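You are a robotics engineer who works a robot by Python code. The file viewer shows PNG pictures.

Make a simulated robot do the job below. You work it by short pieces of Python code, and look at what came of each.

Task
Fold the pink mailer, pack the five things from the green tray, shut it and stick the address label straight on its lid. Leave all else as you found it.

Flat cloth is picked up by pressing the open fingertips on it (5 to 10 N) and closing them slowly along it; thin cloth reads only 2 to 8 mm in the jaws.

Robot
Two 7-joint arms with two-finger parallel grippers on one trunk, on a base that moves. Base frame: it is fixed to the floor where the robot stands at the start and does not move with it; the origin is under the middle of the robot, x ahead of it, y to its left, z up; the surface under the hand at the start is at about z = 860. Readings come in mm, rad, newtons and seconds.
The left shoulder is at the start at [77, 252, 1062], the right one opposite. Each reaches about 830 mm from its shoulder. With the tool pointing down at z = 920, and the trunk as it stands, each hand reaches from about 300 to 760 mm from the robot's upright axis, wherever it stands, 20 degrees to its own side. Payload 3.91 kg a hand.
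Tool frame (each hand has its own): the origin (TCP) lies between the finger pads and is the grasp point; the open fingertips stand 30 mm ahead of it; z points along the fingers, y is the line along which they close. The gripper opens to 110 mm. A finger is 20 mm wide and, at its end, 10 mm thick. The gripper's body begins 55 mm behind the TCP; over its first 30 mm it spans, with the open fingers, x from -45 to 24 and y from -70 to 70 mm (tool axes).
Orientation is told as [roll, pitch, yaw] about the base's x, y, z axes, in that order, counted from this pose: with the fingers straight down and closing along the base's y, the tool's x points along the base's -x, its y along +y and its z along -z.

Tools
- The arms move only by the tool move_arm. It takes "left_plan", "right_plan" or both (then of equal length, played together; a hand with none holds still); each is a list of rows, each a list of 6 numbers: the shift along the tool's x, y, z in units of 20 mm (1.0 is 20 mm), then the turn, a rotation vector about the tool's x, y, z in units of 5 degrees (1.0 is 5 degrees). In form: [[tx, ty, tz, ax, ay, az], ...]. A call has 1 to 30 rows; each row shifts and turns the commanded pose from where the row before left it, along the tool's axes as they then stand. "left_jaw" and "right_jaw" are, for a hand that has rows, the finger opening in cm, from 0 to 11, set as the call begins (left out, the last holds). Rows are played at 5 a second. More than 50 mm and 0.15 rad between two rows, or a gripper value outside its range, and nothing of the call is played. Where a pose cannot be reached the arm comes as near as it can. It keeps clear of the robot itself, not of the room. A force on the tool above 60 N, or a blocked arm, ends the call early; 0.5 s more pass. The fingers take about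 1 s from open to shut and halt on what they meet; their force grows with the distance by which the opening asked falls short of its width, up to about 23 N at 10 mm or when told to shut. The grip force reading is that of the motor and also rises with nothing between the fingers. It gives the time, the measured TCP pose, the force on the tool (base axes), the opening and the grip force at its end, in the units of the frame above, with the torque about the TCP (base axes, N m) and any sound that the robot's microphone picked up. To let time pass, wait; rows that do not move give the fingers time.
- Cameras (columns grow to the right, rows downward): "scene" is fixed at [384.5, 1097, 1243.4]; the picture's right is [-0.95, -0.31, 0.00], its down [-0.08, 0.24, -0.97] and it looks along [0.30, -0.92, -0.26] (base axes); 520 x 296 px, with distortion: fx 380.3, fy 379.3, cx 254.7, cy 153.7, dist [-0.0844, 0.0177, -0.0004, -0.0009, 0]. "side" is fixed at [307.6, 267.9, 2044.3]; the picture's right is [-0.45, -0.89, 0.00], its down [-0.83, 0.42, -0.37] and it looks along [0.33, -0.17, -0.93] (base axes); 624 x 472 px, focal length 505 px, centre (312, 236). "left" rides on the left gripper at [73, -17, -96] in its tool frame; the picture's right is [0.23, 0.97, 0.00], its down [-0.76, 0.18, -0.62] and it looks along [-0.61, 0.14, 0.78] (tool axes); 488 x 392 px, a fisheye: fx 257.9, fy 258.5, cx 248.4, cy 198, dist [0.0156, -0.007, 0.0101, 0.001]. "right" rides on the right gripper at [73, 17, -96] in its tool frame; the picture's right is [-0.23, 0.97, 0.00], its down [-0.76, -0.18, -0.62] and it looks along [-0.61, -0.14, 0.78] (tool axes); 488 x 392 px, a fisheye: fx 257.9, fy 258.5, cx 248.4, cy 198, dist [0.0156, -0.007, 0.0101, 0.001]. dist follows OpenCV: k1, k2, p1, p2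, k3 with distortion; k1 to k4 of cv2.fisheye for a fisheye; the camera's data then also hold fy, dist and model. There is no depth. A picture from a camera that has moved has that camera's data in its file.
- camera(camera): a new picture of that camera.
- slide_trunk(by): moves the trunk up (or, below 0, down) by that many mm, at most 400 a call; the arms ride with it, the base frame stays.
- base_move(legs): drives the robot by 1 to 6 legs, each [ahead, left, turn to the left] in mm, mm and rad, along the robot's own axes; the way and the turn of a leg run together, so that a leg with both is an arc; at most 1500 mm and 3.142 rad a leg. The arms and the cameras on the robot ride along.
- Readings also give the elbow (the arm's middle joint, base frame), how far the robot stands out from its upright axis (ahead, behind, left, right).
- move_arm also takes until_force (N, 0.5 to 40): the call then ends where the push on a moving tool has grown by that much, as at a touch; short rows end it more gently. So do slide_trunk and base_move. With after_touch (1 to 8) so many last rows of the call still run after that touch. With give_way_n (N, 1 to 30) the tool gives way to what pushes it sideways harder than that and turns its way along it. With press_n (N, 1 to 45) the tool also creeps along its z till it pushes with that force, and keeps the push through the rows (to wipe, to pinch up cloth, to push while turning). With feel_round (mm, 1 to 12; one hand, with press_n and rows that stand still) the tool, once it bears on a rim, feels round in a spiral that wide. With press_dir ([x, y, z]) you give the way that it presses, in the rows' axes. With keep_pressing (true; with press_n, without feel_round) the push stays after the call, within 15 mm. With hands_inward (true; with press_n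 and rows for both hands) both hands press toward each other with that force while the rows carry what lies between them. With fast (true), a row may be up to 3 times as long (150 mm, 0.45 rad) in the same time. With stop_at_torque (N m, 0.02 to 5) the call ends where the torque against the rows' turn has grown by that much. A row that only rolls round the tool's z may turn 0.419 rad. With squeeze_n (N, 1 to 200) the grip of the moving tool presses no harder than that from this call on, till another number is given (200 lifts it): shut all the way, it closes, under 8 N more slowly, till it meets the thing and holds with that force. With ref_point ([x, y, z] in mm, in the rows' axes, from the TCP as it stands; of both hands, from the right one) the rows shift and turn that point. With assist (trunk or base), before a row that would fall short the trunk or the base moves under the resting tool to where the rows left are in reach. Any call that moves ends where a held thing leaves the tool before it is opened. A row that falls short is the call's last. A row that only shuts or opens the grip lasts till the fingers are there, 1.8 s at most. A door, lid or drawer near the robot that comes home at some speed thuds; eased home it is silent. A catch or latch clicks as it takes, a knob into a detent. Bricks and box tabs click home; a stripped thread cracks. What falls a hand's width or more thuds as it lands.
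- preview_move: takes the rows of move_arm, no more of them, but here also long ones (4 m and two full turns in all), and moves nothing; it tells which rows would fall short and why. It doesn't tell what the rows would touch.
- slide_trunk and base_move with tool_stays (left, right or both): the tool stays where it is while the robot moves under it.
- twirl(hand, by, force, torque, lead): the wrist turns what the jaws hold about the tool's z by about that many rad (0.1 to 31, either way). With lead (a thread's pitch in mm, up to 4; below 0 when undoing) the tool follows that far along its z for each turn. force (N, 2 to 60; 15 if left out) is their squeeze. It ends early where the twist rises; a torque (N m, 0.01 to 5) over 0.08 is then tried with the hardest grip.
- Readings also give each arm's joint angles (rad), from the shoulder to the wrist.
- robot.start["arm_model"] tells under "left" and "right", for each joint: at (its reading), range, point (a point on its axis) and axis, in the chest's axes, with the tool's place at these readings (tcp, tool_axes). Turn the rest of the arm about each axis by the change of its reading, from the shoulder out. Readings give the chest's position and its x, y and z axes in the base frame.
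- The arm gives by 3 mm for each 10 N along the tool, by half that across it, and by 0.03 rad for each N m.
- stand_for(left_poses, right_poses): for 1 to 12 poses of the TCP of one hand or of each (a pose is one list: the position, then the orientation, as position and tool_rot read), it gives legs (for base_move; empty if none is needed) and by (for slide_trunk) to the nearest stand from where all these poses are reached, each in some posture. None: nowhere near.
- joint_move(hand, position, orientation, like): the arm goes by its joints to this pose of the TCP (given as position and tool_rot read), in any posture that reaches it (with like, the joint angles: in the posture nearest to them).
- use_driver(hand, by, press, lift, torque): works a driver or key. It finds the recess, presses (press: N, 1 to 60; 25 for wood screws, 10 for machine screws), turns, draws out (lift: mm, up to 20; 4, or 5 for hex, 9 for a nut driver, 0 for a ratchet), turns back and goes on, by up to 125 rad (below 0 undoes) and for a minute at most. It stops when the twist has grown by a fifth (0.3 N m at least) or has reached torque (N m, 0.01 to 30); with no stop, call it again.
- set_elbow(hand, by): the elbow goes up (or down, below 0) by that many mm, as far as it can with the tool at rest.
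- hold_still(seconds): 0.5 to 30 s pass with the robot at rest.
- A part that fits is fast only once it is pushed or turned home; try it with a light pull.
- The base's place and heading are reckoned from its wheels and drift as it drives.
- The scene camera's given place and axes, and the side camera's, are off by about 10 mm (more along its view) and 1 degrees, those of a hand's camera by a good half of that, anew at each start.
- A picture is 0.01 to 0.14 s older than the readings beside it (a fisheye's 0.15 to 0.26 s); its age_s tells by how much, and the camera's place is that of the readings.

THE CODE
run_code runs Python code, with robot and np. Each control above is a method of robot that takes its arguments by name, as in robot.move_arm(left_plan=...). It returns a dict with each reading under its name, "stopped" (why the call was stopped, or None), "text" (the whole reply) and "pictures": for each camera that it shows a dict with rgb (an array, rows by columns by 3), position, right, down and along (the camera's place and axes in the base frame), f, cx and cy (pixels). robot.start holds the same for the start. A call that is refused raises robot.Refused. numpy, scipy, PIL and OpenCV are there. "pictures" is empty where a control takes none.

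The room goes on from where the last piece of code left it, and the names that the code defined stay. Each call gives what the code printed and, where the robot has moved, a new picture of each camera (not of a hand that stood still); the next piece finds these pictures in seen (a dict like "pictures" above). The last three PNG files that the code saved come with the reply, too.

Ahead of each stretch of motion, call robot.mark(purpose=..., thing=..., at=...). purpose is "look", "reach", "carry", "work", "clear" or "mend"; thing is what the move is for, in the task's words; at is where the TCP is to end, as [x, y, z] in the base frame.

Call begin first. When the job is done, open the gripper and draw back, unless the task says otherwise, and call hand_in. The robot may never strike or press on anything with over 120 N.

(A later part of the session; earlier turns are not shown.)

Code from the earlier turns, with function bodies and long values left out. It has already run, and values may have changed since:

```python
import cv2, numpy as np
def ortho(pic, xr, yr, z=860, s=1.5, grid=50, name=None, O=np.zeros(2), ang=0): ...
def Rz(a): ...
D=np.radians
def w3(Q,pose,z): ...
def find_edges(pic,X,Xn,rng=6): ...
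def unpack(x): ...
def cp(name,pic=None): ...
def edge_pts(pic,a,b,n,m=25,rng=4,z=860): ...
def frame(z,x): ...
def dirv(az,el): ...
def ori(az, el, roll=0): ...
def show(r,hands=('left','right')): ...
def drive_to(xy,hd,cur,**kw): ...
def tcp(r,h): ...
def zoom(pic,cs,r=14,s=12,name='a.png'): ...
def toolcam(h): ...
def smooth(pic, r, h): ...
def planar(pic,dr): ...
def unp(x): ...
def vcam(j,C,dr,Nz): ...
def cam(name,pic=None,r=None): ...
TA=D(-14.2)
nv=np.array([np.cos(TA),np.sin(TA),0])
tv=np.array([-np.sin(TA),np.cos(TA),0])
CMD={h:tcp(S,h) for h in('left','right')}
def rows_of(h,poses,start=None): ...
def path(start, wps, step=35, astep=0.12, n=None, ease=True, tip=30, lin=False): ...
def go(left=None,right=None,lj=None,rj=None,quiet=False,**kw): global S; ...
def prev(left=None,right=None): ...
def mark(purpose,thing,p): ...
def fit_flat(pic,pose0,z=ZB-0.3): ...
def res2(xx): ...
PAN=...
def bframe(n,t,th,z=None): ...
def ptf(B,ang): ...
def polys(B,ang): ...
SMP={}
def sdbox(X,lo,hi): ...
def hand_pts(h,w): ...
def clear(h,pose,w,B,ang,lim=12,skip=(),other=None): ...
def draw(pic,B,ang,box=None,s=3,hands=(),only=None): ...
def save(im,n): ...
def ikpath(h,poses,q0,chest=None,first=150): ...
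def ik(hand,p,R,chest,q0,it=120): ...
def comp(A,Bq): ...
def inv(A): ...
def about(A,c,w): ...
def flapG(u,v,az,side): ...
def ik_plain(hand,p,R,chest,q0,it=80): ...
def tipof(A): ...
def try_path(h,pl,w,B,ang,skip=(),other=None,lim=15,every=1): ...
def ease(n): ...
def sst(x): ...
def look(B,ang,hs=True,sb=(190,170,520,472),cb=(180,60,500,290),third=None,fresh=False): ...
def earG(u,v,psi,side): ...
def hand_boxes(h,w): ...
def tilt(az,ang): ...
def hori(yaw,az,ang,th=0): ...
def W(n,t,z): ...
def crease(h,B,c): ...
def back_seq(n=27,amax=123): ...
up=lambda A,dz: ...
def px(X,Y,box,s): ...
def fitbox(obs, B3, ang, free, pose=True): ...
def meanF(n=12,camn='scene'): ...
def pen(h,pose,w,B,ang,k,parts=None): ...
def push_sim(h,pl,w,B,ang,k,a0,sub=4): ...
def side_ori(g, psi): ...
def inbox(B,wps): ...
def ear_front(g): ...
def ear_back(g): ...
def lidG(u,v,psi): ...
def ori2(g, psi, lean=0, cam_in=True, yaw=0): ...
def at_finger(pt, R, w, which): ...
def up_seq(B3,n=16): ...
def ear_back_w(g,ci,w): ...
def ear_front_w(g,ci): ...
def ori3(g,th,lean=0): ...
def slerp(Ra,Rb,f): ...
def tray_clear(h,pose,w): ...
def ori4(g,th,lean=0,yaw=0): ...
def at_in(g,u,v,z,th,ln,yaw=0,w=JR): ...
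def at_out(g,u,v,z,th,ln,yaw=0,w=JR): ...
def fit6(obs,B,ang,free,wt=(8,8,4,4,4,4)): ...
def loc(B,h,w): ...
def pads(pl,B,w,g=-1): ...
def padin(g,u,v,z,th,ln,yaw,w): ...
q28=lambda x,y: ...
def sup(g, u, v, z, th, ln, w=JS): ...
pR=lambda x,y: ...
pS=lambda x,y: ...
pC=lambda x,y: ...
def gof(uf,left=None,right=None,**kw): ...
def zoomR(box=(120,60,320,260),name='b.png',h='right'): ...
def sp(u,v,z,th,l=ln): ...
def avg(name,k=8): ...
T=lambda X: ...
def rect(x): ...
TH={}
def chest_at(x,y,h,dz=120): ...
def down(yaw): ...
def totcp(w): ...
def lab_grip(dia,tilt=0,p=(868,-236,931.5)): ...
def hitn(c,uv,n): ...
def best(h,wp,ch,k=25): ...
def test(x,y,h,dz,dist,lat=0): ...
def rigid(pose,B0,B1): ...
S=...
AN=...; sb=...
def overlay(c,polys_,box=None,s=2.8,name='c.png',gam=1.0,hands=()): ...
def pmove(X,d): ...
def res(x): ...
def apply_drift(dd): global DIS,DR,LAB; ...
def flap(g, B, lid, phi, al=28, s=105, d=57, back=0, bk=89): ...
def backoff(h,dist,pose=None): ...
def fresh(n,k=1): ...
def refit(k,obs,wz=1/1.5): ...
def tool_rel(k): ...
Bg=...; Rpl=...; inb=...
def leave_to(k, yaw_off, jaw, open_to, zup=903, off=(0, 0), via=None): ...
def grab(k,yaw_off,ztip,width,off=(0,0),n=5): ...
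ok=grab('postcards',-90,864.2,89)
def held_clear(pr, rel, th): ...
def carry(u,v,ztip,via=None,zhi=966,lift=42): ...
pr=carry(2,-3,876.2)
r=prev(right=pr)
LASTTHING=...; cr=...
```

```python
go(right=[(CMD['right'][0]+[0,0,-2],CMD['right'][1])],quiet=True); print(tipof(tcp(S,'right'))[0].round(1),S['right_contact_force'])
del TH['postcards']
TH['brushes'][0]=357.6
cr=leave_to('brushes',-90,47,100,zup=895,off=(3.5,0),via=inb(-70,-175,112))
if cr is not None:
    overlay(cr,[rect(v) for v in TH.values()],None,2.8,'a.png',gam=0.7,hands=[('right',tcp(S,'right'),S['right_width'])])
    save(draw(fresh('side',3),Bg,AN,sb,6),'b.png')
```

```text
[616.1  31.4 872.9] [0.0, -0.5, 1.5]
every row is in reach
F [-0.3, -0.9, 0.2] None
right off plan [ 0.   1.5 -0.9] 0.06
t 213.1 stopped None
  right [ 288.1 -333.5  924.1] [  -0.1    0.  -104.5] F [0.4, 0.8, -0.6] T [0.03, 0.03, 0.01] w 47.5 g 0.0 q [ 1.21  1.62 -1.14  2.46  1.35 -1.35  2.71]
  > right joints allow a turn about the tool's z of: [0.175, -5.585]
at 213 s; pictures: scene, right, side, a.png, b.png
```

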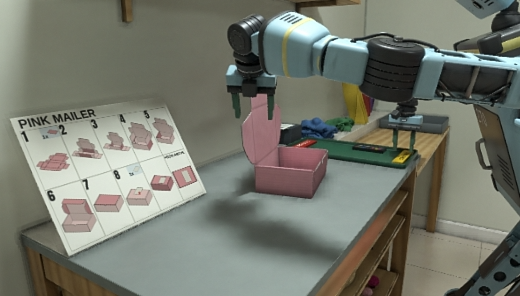

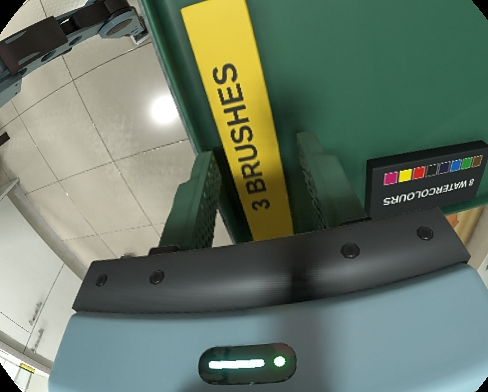

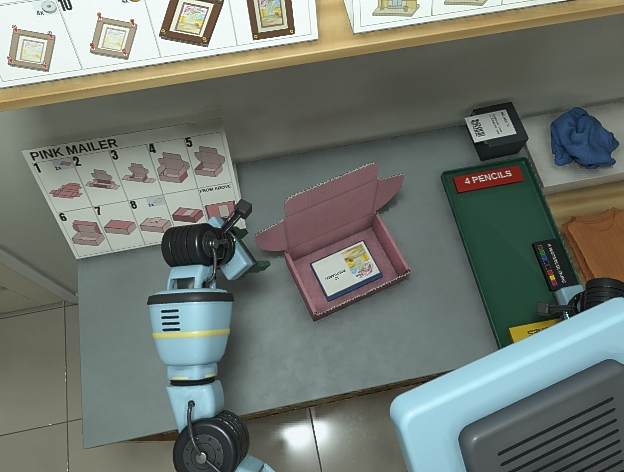

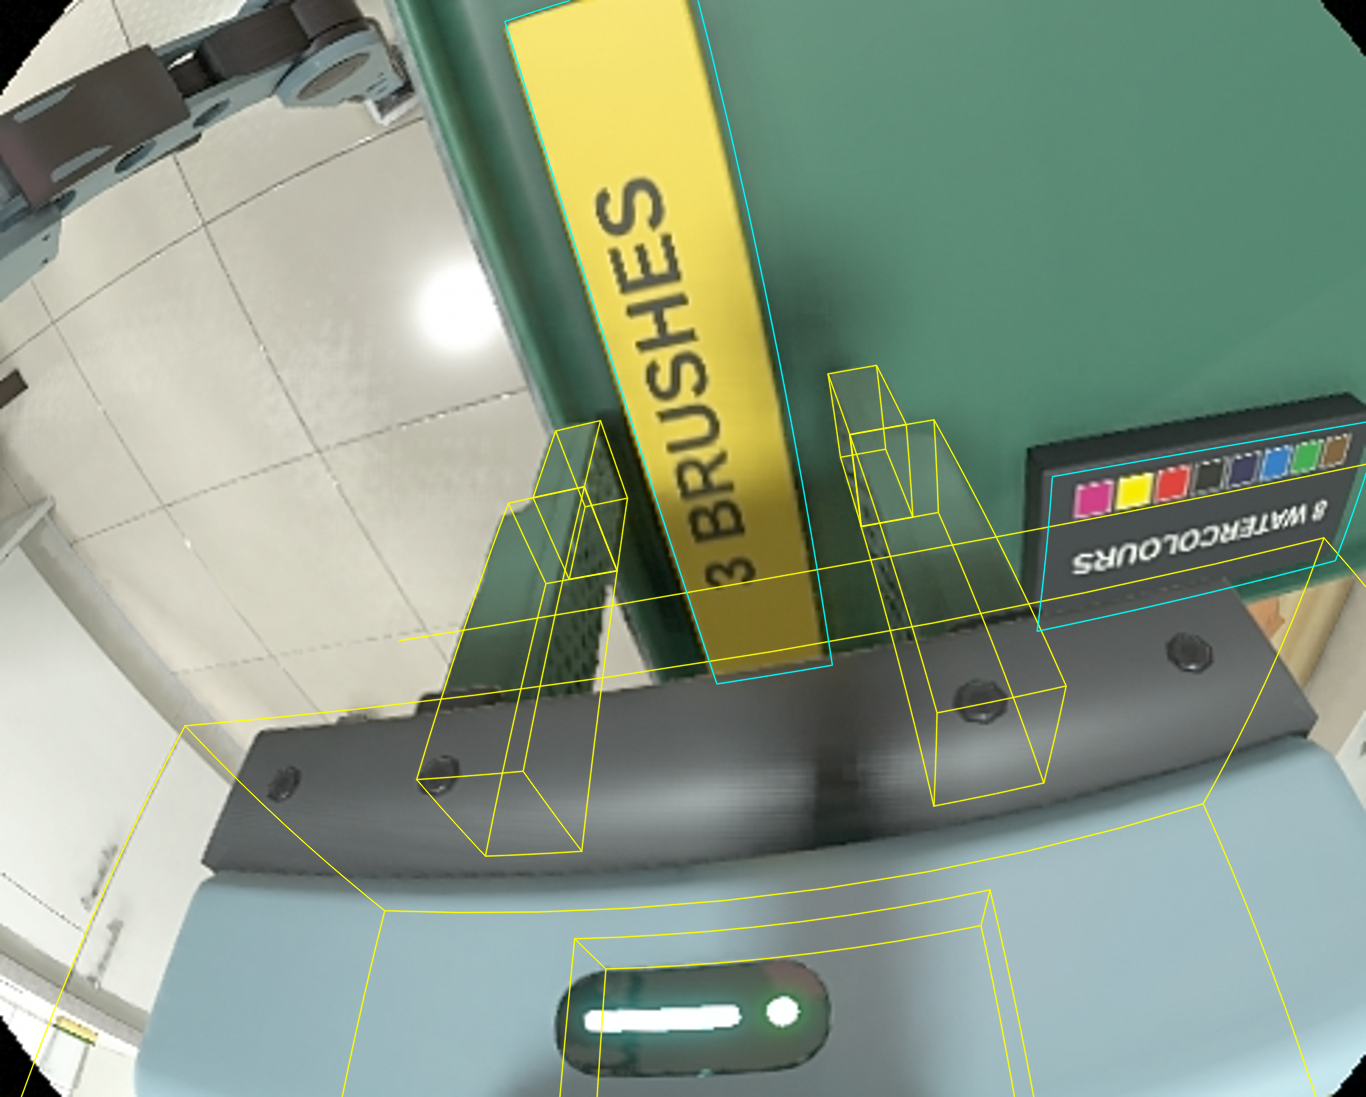

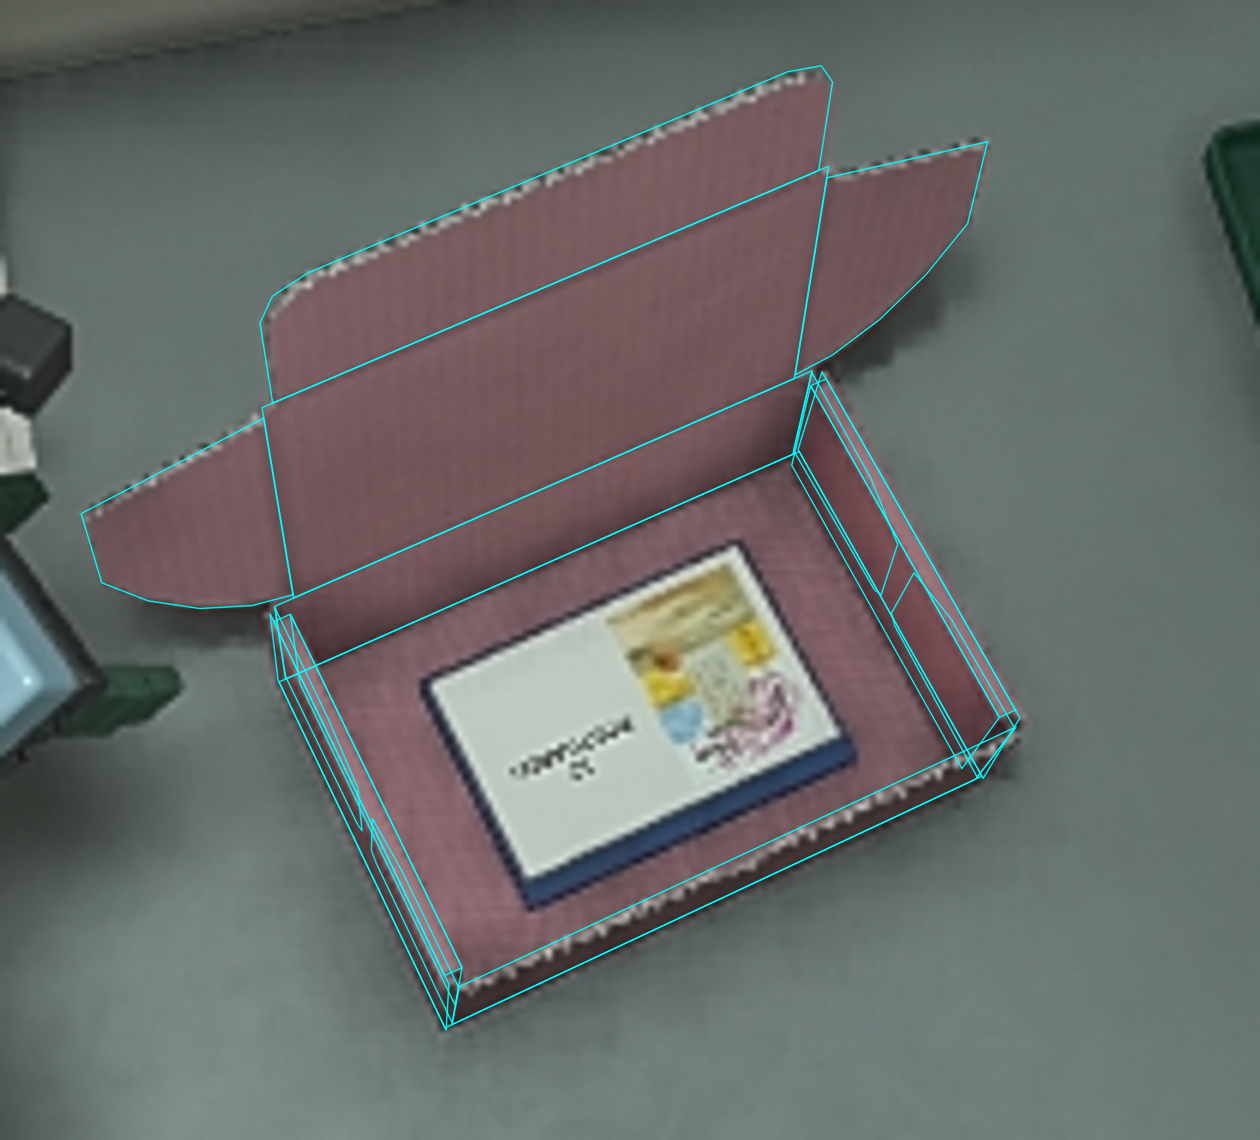

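```python
def gapview(c,z,name,xr=(-45,60),yr=(-48,48),s=11):
    p,R=tipof(tcp(S,'right')); ang=np.arctan2(R[1,0],R[0,0])
    im=ortho(c,xr,yr,z=z,s=s,grid=10,O=p[:2],ang=ang); im=(255*(im/255.)**0.55).astype(np.uint8); w=S['right_width']
    for sg in(1,-1):
        a=(int((yr[1]-sg*w/2)*s),int((xr[1]-10)*s)); b=(int((yr[1]-sg*(w/2+10))*s),int((xr[1]+10)*s)); cv2.rectangle(im,a,b,(255,0,0),1)
    save(im,name)
gapview(cr,875.4,'a.png')
p,R=tipof(tcp(S,'right')); print(T(p),T(cr['position']),tool_rel('brushes'))
```

```text
[ 361.1 -252.6  894.1] [ 374.  -179.1 1026.2] [[ 92.8 -21.9  18.8]
 [-95.8 -21.8  18.8]
 [-95.8  15.   18.7]
 [ 92.8  14.9  18.7]]
at 213 s; pictures: a.png
```

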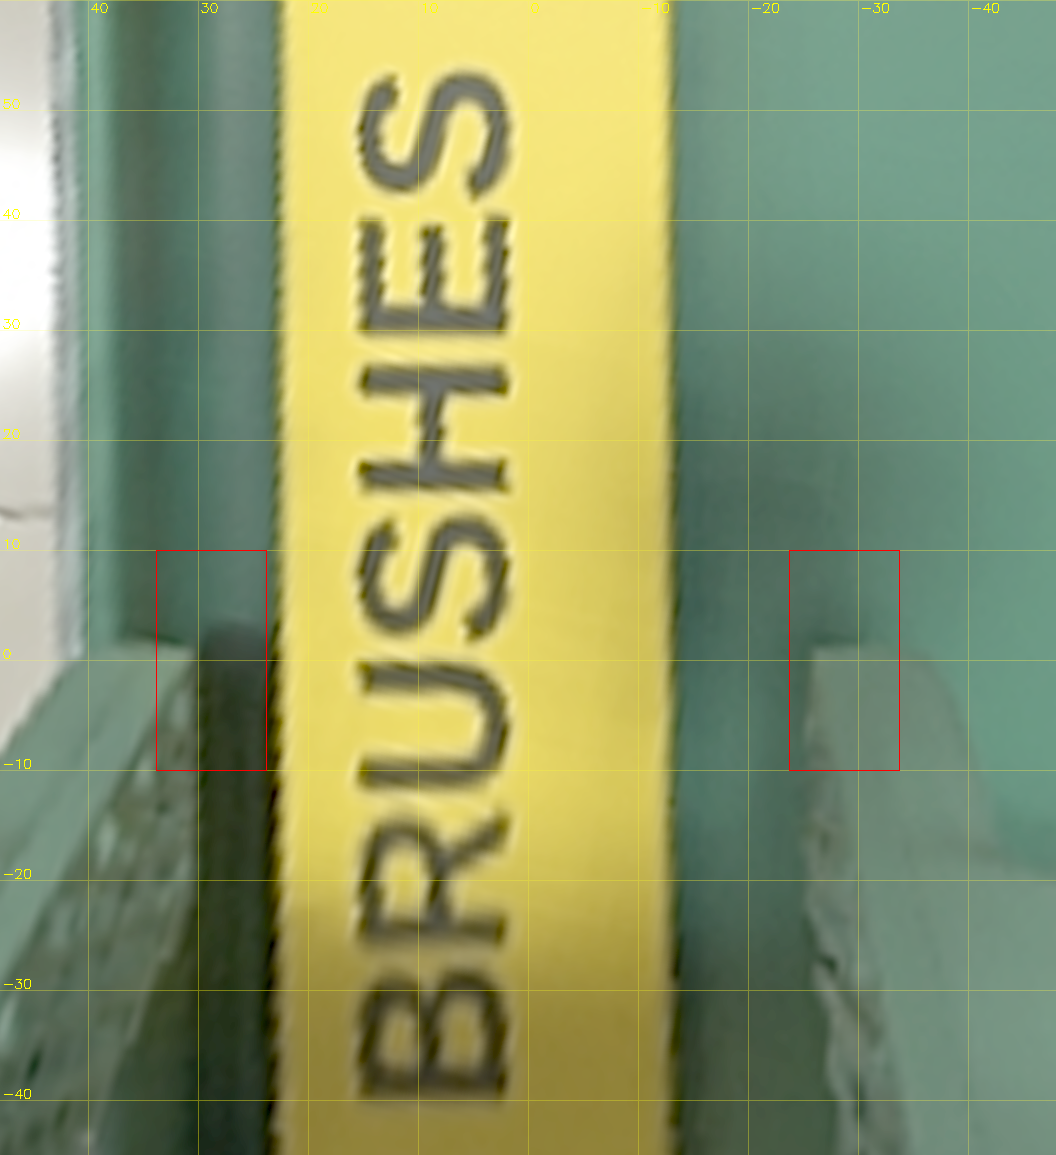

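```python
p0,R_=tipof(CMD['right']); p0=p0-1.5*nv-1.5*tv
pr=totcp([(np.r_[p0[:2],z],R_) for z in(890,884,878,874,870,867.5,866)])
gof(5,right=pr)
p=tipof(tcp(S,'right'))[0]; print(T(p))
if p[2]<868.5:
    go(right=[CMD['right']]*2,rj=15,quiet=True); print('width',S['right_width'],S['right_finger_force'],S['right_contact_force'],T(tipof(tcp(S,'right'))[0]))
cr=fresh('right',2); overlay(cr,[],None,2.8,'a.png',gam=0.7)
```

```text
right off plan [-0.8  1.9 14.1] 0.17
t 214.7 stopped stopped in row 5 (right hand): the force on the tool changed by as much as was asked; the commanded pose now lies on the row's line, as far along as the tool got
  right [ 285.6 -334.   910.1] [  -0.2    0.  -104.5] F [0.3, -0.9, 0.8] T [0.0, -0.02, 0.02] w 47.1 g 0.0 q [ 1.17  1.61 -1.17  2.45  1.3  -1.31  2.71]
  > right joints allow a turn about the tool's z of: [0.175, -5.585]
  > stopped in row 5 (right hand): the force on the tool changed by as much as was asked; the commanded pose now lies on the row's line, as far along as the tool got
[ 358.7 -253.7  880.1]
at 215 s; pictures: scene, right, side, a.png
```

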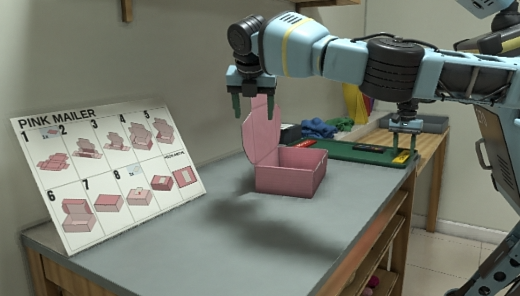

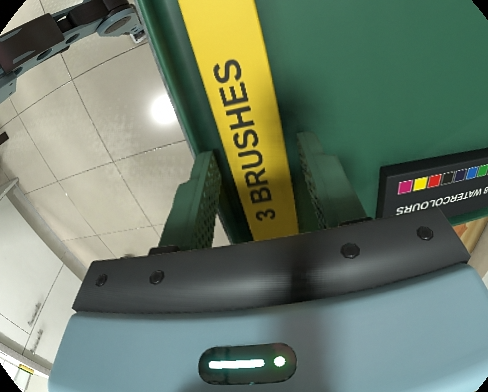

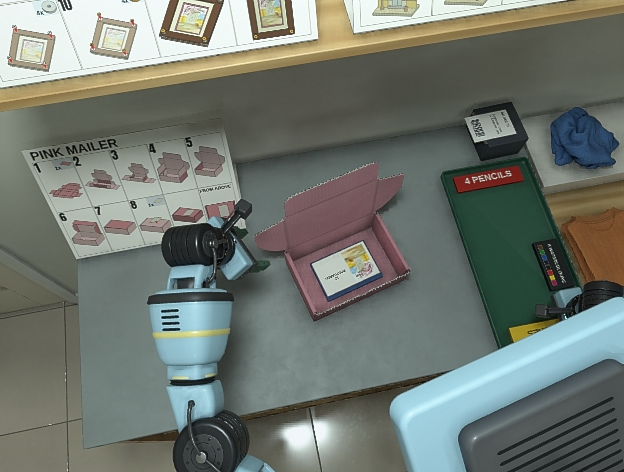

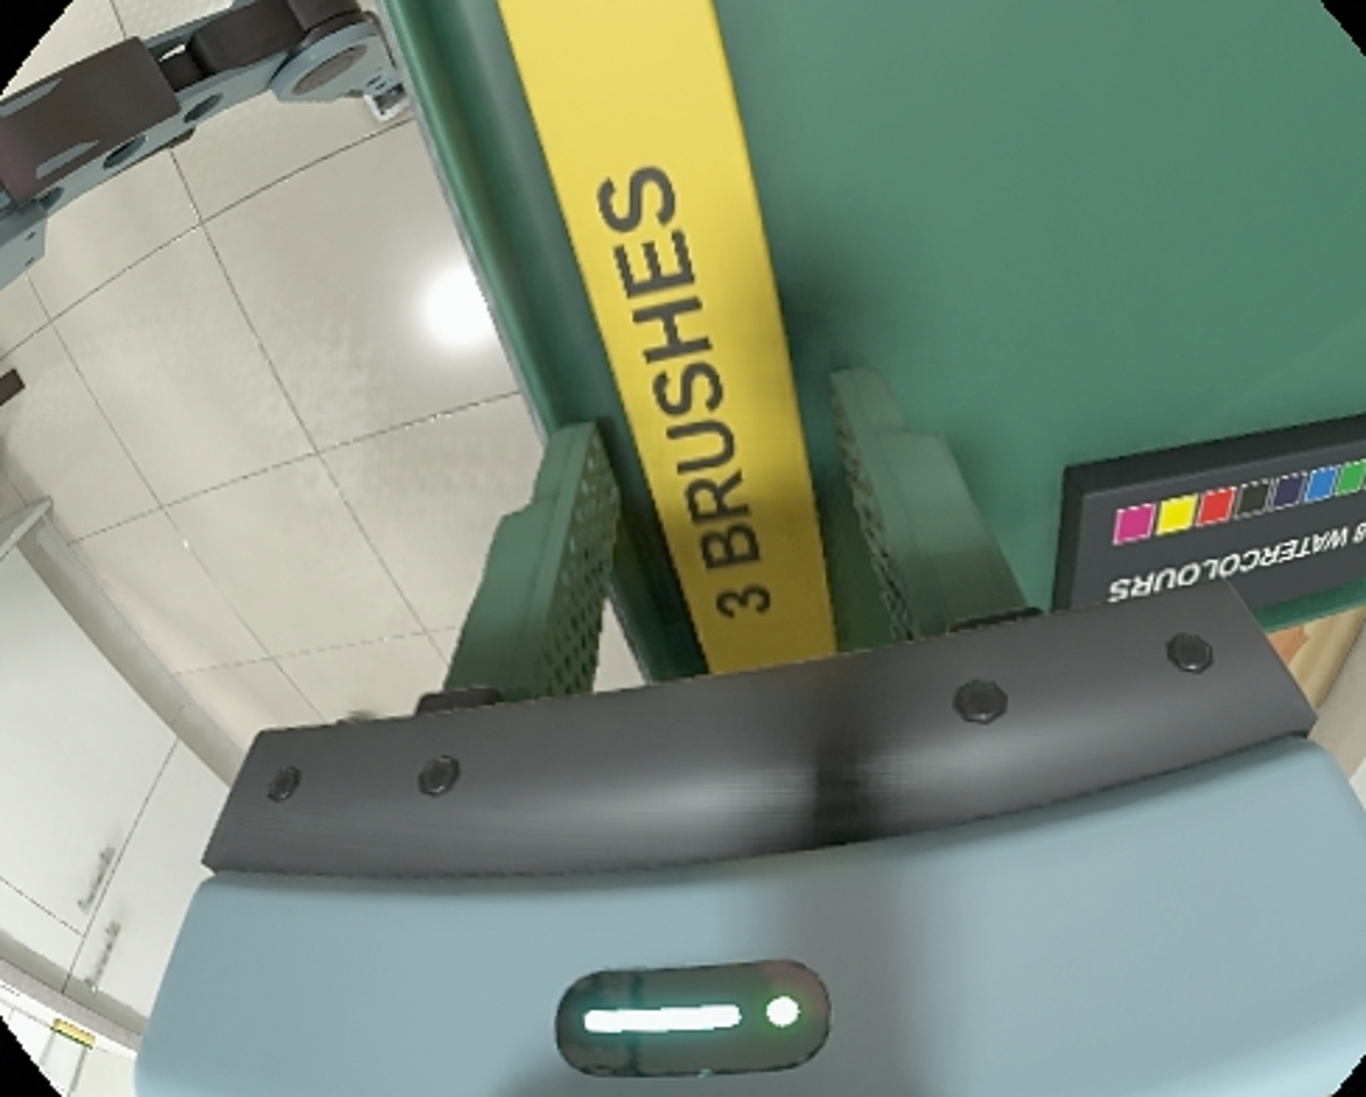

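```python
cr=fresh('right',5)
gapview(cr,879.7,'a.png',xr=(-25,45),yr=(-5,50),s=18); gapview(cr,874.5,'b.png',xr=(-25,45),yr=(-30,40),s=16)
```

```text
at 215 s; pictures: a.png, b.png
```

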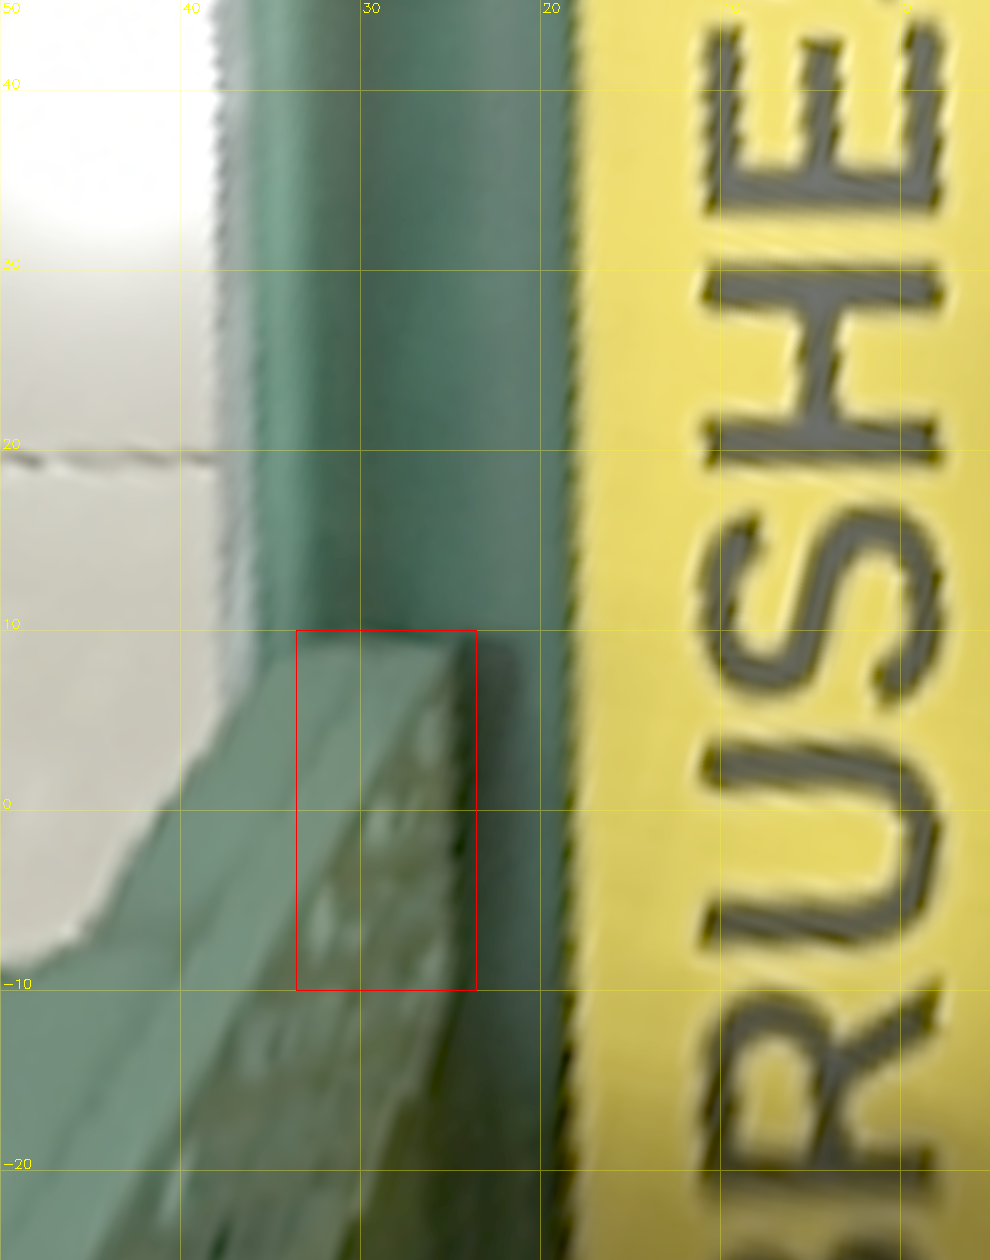

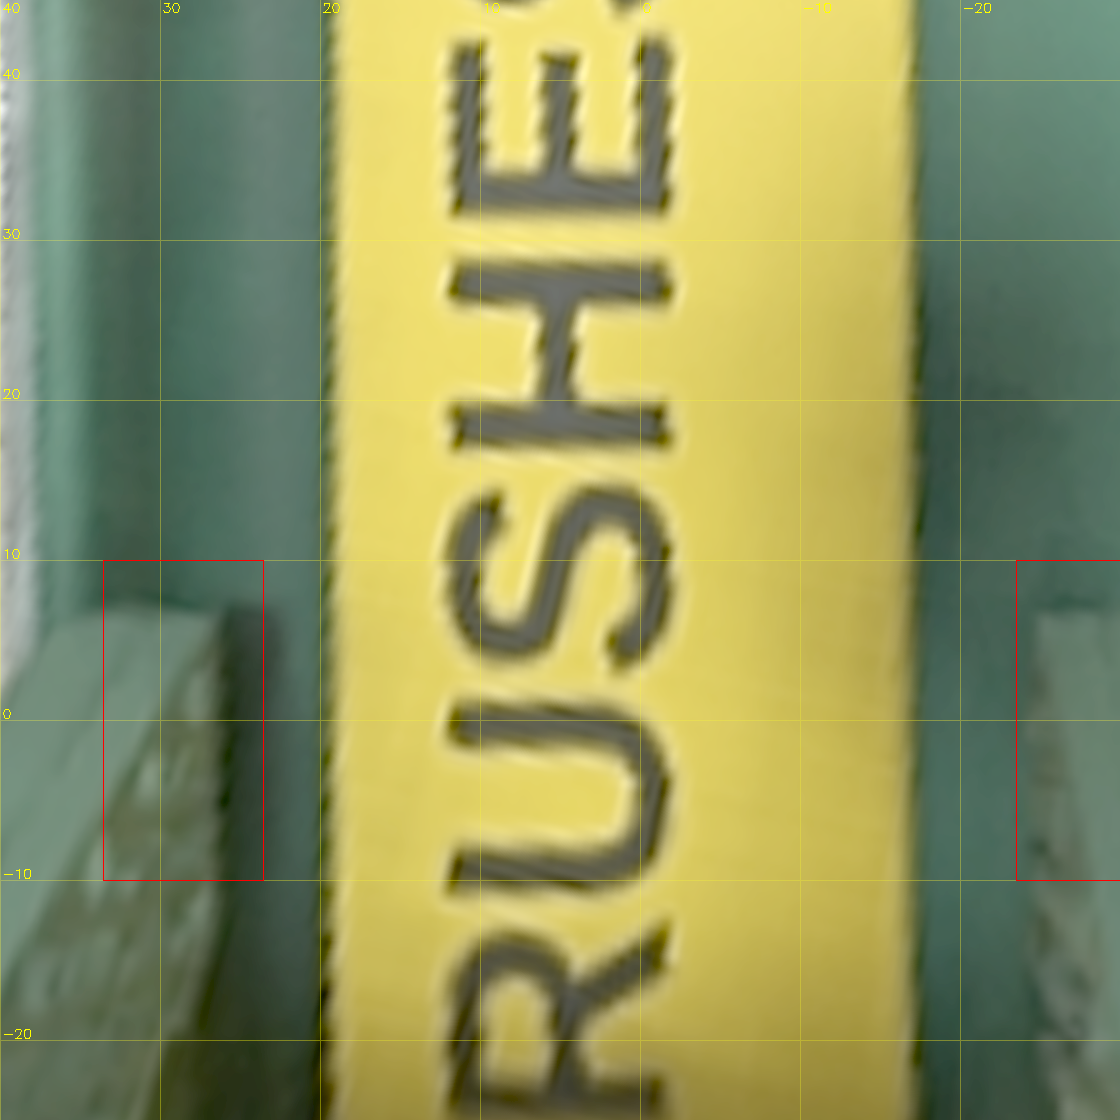

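```python
p0,R_=tipof(CMD['right']); p1=p0+3.6*nv
pr=totcp([(np.r_[(p0+2.5*nv)[:2],881],R_)]+[(np.r_[p1[:2],z],R_) for z in(880,876,872,869,867,866)])
gof(5,right=pr)
p=tipof(tcp(S,'right'))[0]; print(T(p))
if p[2]<869:
    go(right=[CMD['right']]*2,rj=15,quiet=True); print('width',S['right_width'],S['right_finger_force'],S['right_contact_force'],T(tipof(tcp(S,'right'))[0]))
cr=fresh('right',2); overlay(cr,[],None,2.8,'a.png',gam=0.7)
```

```text
right off plan [ 0.3 -0.6 13.6] 0.16
t 216.0 stopped stopped in row 4 (right hand): the force on the tool changed by as much as was asked; the commanded pose now lies on the row's line, as far along as the tool got
  right [ 289.2 -335.5  909.6] [  -0.3   -0.1 -104.5] F [-0.5, -0.2, -0.3] T [0.01, 0.0, 0.0] w 47.5 g 0.1 q [ 1.17  1.61 -1.16  2.43  1.31 -1.32  2.7 ]
  > right joints allow a turn about the tool's z of: [0.175, -5.585]
  > stopped in row 4 (right hand): the force on the tool changed by as much as was asked; the commanded pose now lies on the row's line, as far along as the tool got
[ 362.5 -254.4  879.6]
at 216 s; pictures: scene, side, a.png
```

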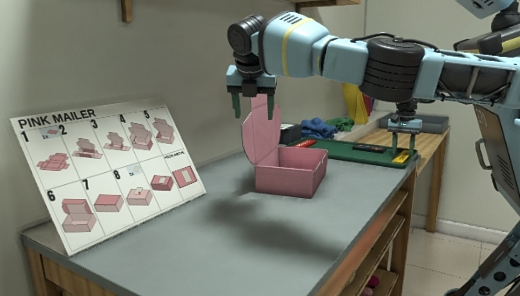

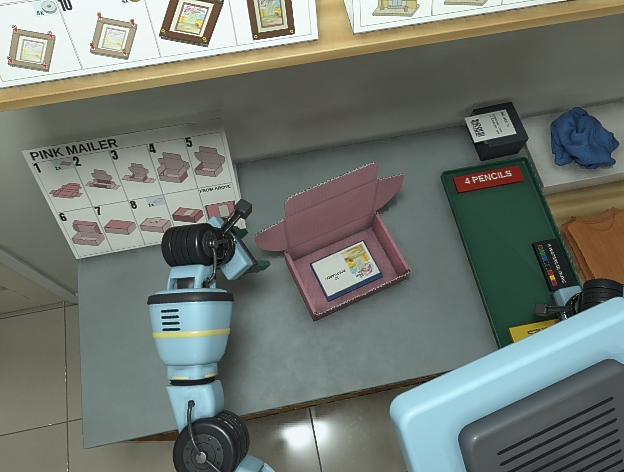

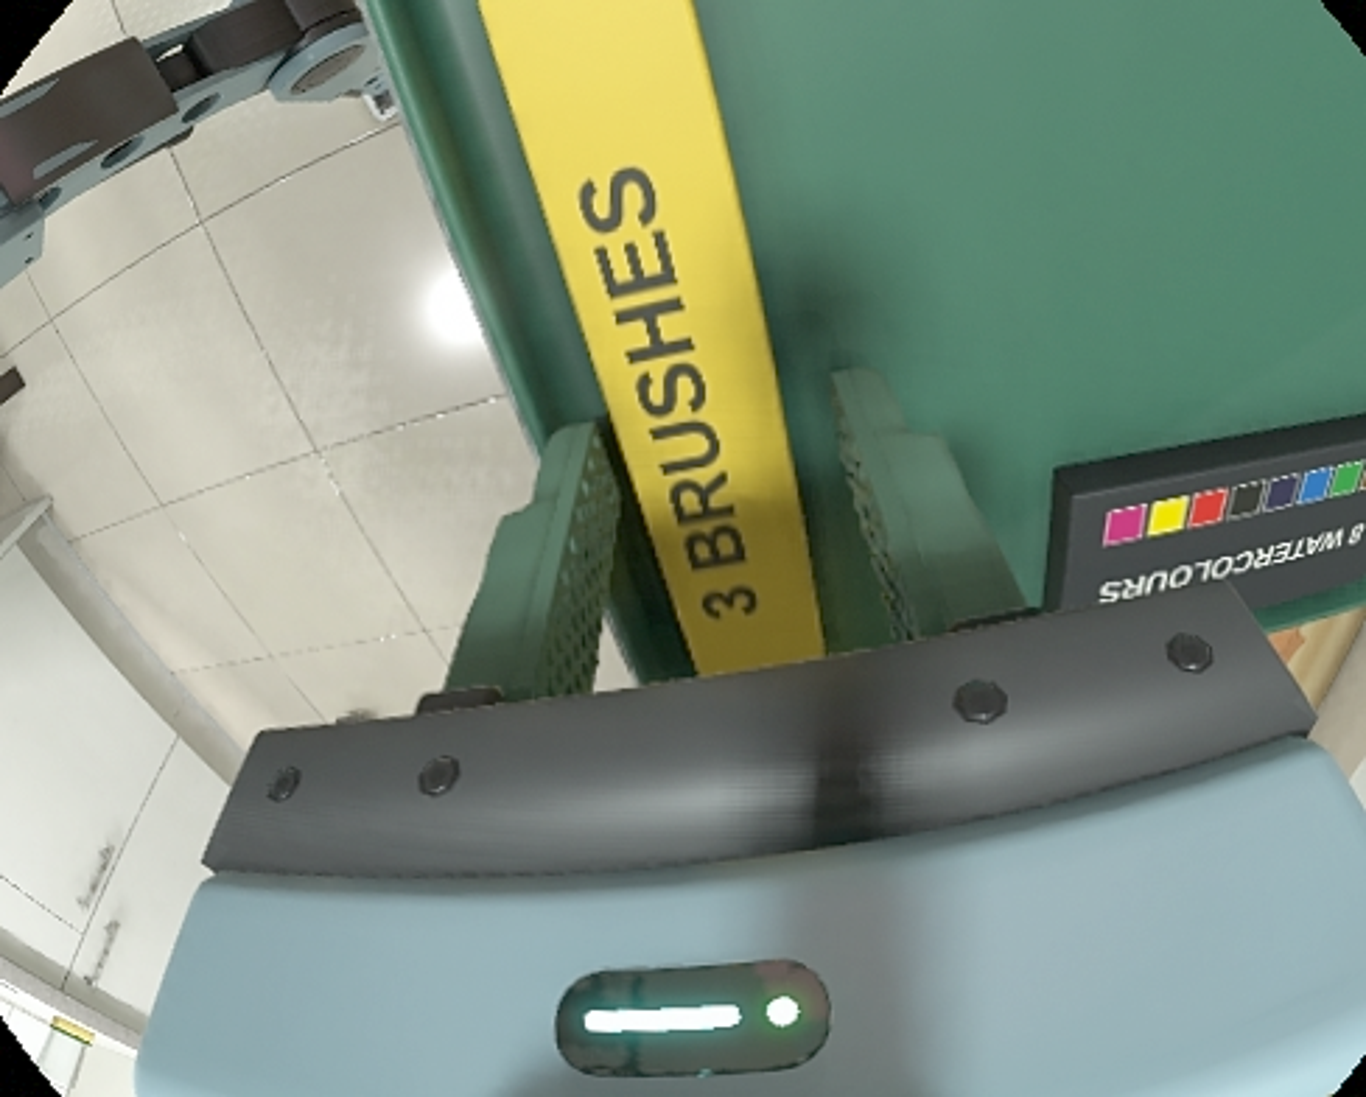

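```python
p0,R_=tipof(CMD['right']); p1=p0+11*nv
mark('mend','brushes',np.r_[(p1+12*nv)[:2],905])
go(right=totcp([(np.r_[(p0+4*nv)[:2],880.6],R_),(np.r_[(p0+9*nv)[:2],879.6],R_),(np.r_[p1[:2],876.8],R_)]),quiet=True); print(T(tipof(tcp(S,'right'))[0]),S['right_contact_force'])
q=CMD['right']
go(right=[(q[0]+d*nv,q[1]) for d in(0,0,0,2,5,8,11,13)],press_n=6); print(T(tipof(tcp(S,'right'))[0]))
cr=fresh('right',3); overlay(cr,[rect(v) for v in TH.values()],None,2.8,'a.png',gam=0.7); gapview(cr,874.5,'b.png',xr=(-45,95),yr=(-30,70),s=8)
```

```text
[ 373.4 -256.6  877.4] [-0.3, -0.4, 0.9]
right off plan [-2.4 -0.4 -1.1] 0.13
t 218.8 stopped None
  right [ 310.  -341.2  905.7] [  -0.3   -0.1 -104.3] F [-2.2, -0.5, 5.5] T [0.03, 0.18, 0.06] w 48.1 g 0.5 q [ 1.18  1.56 -1.14  2.35  1.32 -1.34  2.66]
  > right joints allow a turn about the tool's z of: [0.349, -5.585]
[ 384.1 -254.8  875.7]
at 219 s; pictures: scene, right, side, a.png, b.png
```

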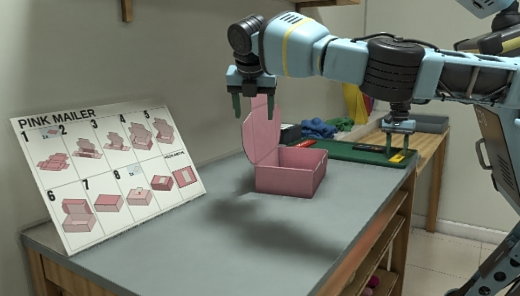

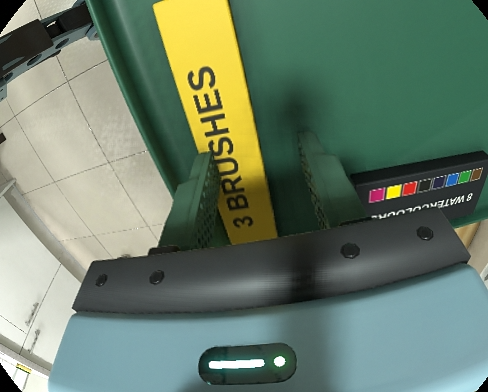

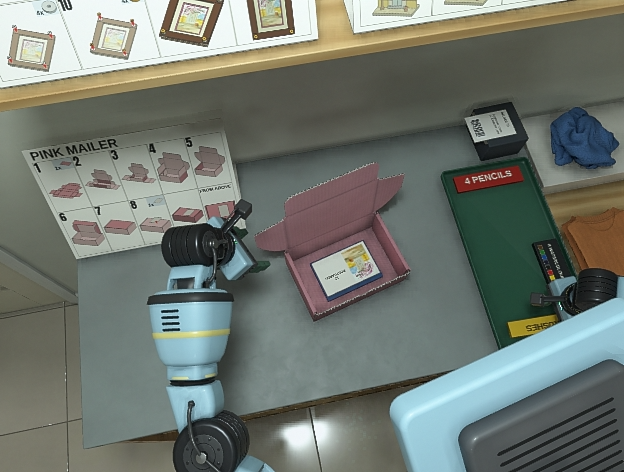

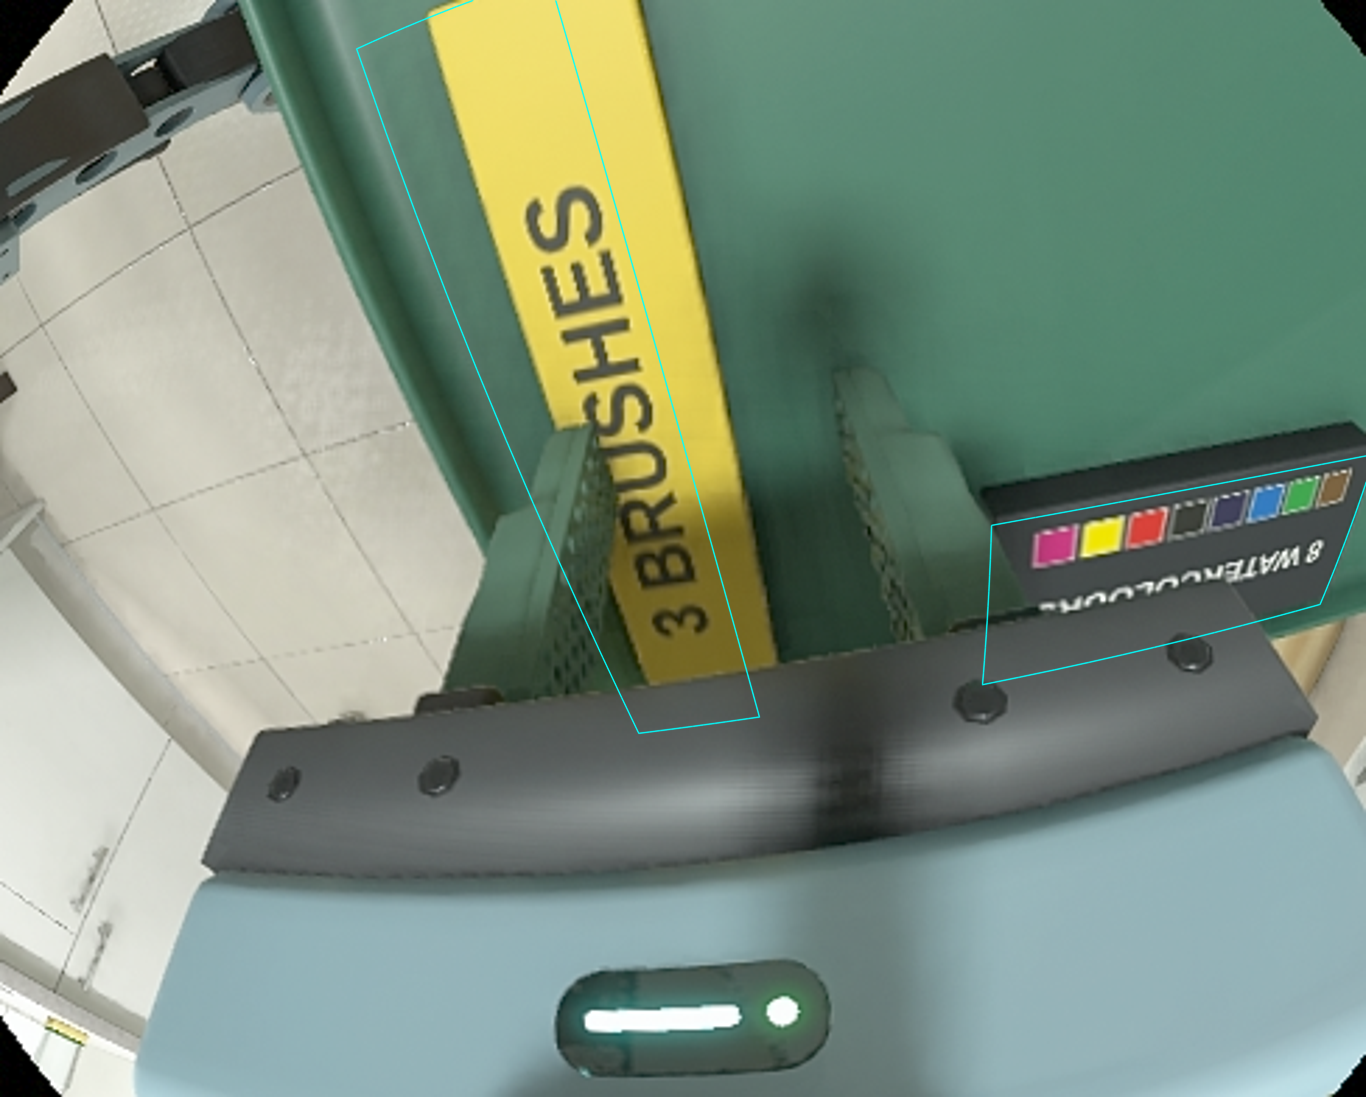

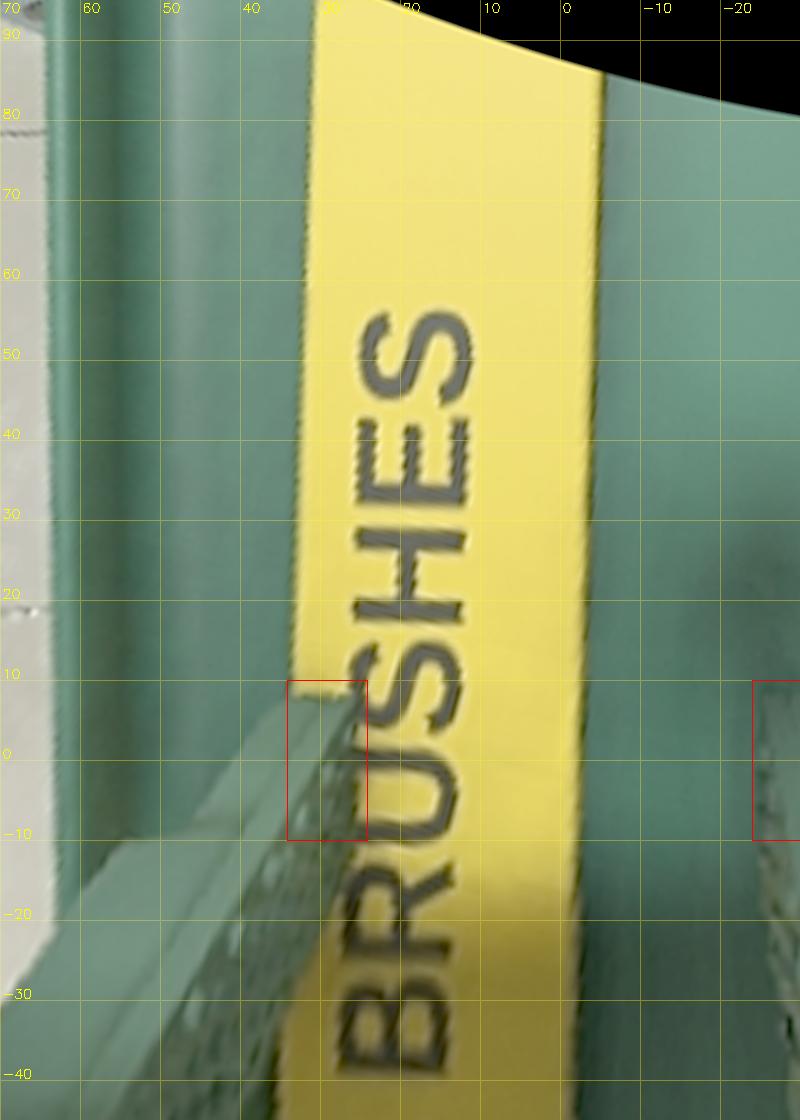

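```python
TH['brushes'][[0,1,2,3,5]]=368.6,-254.5,-2.3,36,875.7
x=TH['brushes']; Rk=down(x[2]-90); p0,R_=tipof(CMD['right']); g0=W(x[0]+1.5,x[1],0)
mark('reach','brushes',np.r_[g0[:2],896])
pr=totcp([(p0+[0,0,4],R_),(np.r_[(p0*0.5+g0*0.5)[:2],882],slerp(R_,Rk,.5)),(np.r_[g0[:2],880],Rk)]+[(np.r_[g0[:2],z],Rk) for z in(876,871,868,866.3)])
gof(6,right=pr)
p=tipof(tcp(S,'right'))[0]; print(T(p))
if p[2]<869:
    go(right=[CMD['right']]*2,rj=15,quiet=True); print('width',S['right_width'],S['right_finger_force'],S['right_contact_force'],T(tipof(tcp(S,'right'))[0]))
cr=fresh('right',2); overlay(cr,[rect(v) for v in TH.values()],None,2.8,'a.png',gam=0.7)
```

```text
right off plan [ 2.6 -0.6 -1.8] 0.41
t 220.7 stopped None
  right [ 298.7 -338.7  894.5] [   0.3   -0.3 -106.6] F [-0.7, 0.0, -0.2] T [-0.01, 0.01, 0.02] w 47.5 g 0.0 q [ 1.14  1.57 -1.17  2.39  1.26 -1.3   2.73]
  > right joints allow a turn about the tool's z of: [0.175, -5.76]
[ 372.8 -255.2  864.5]
width 34.4 22.9 [-0.4, 0.0, -0.3] [ 372.7 -255.2  864.5]
at 222 s; pictures: scene, right, side, a.png
```

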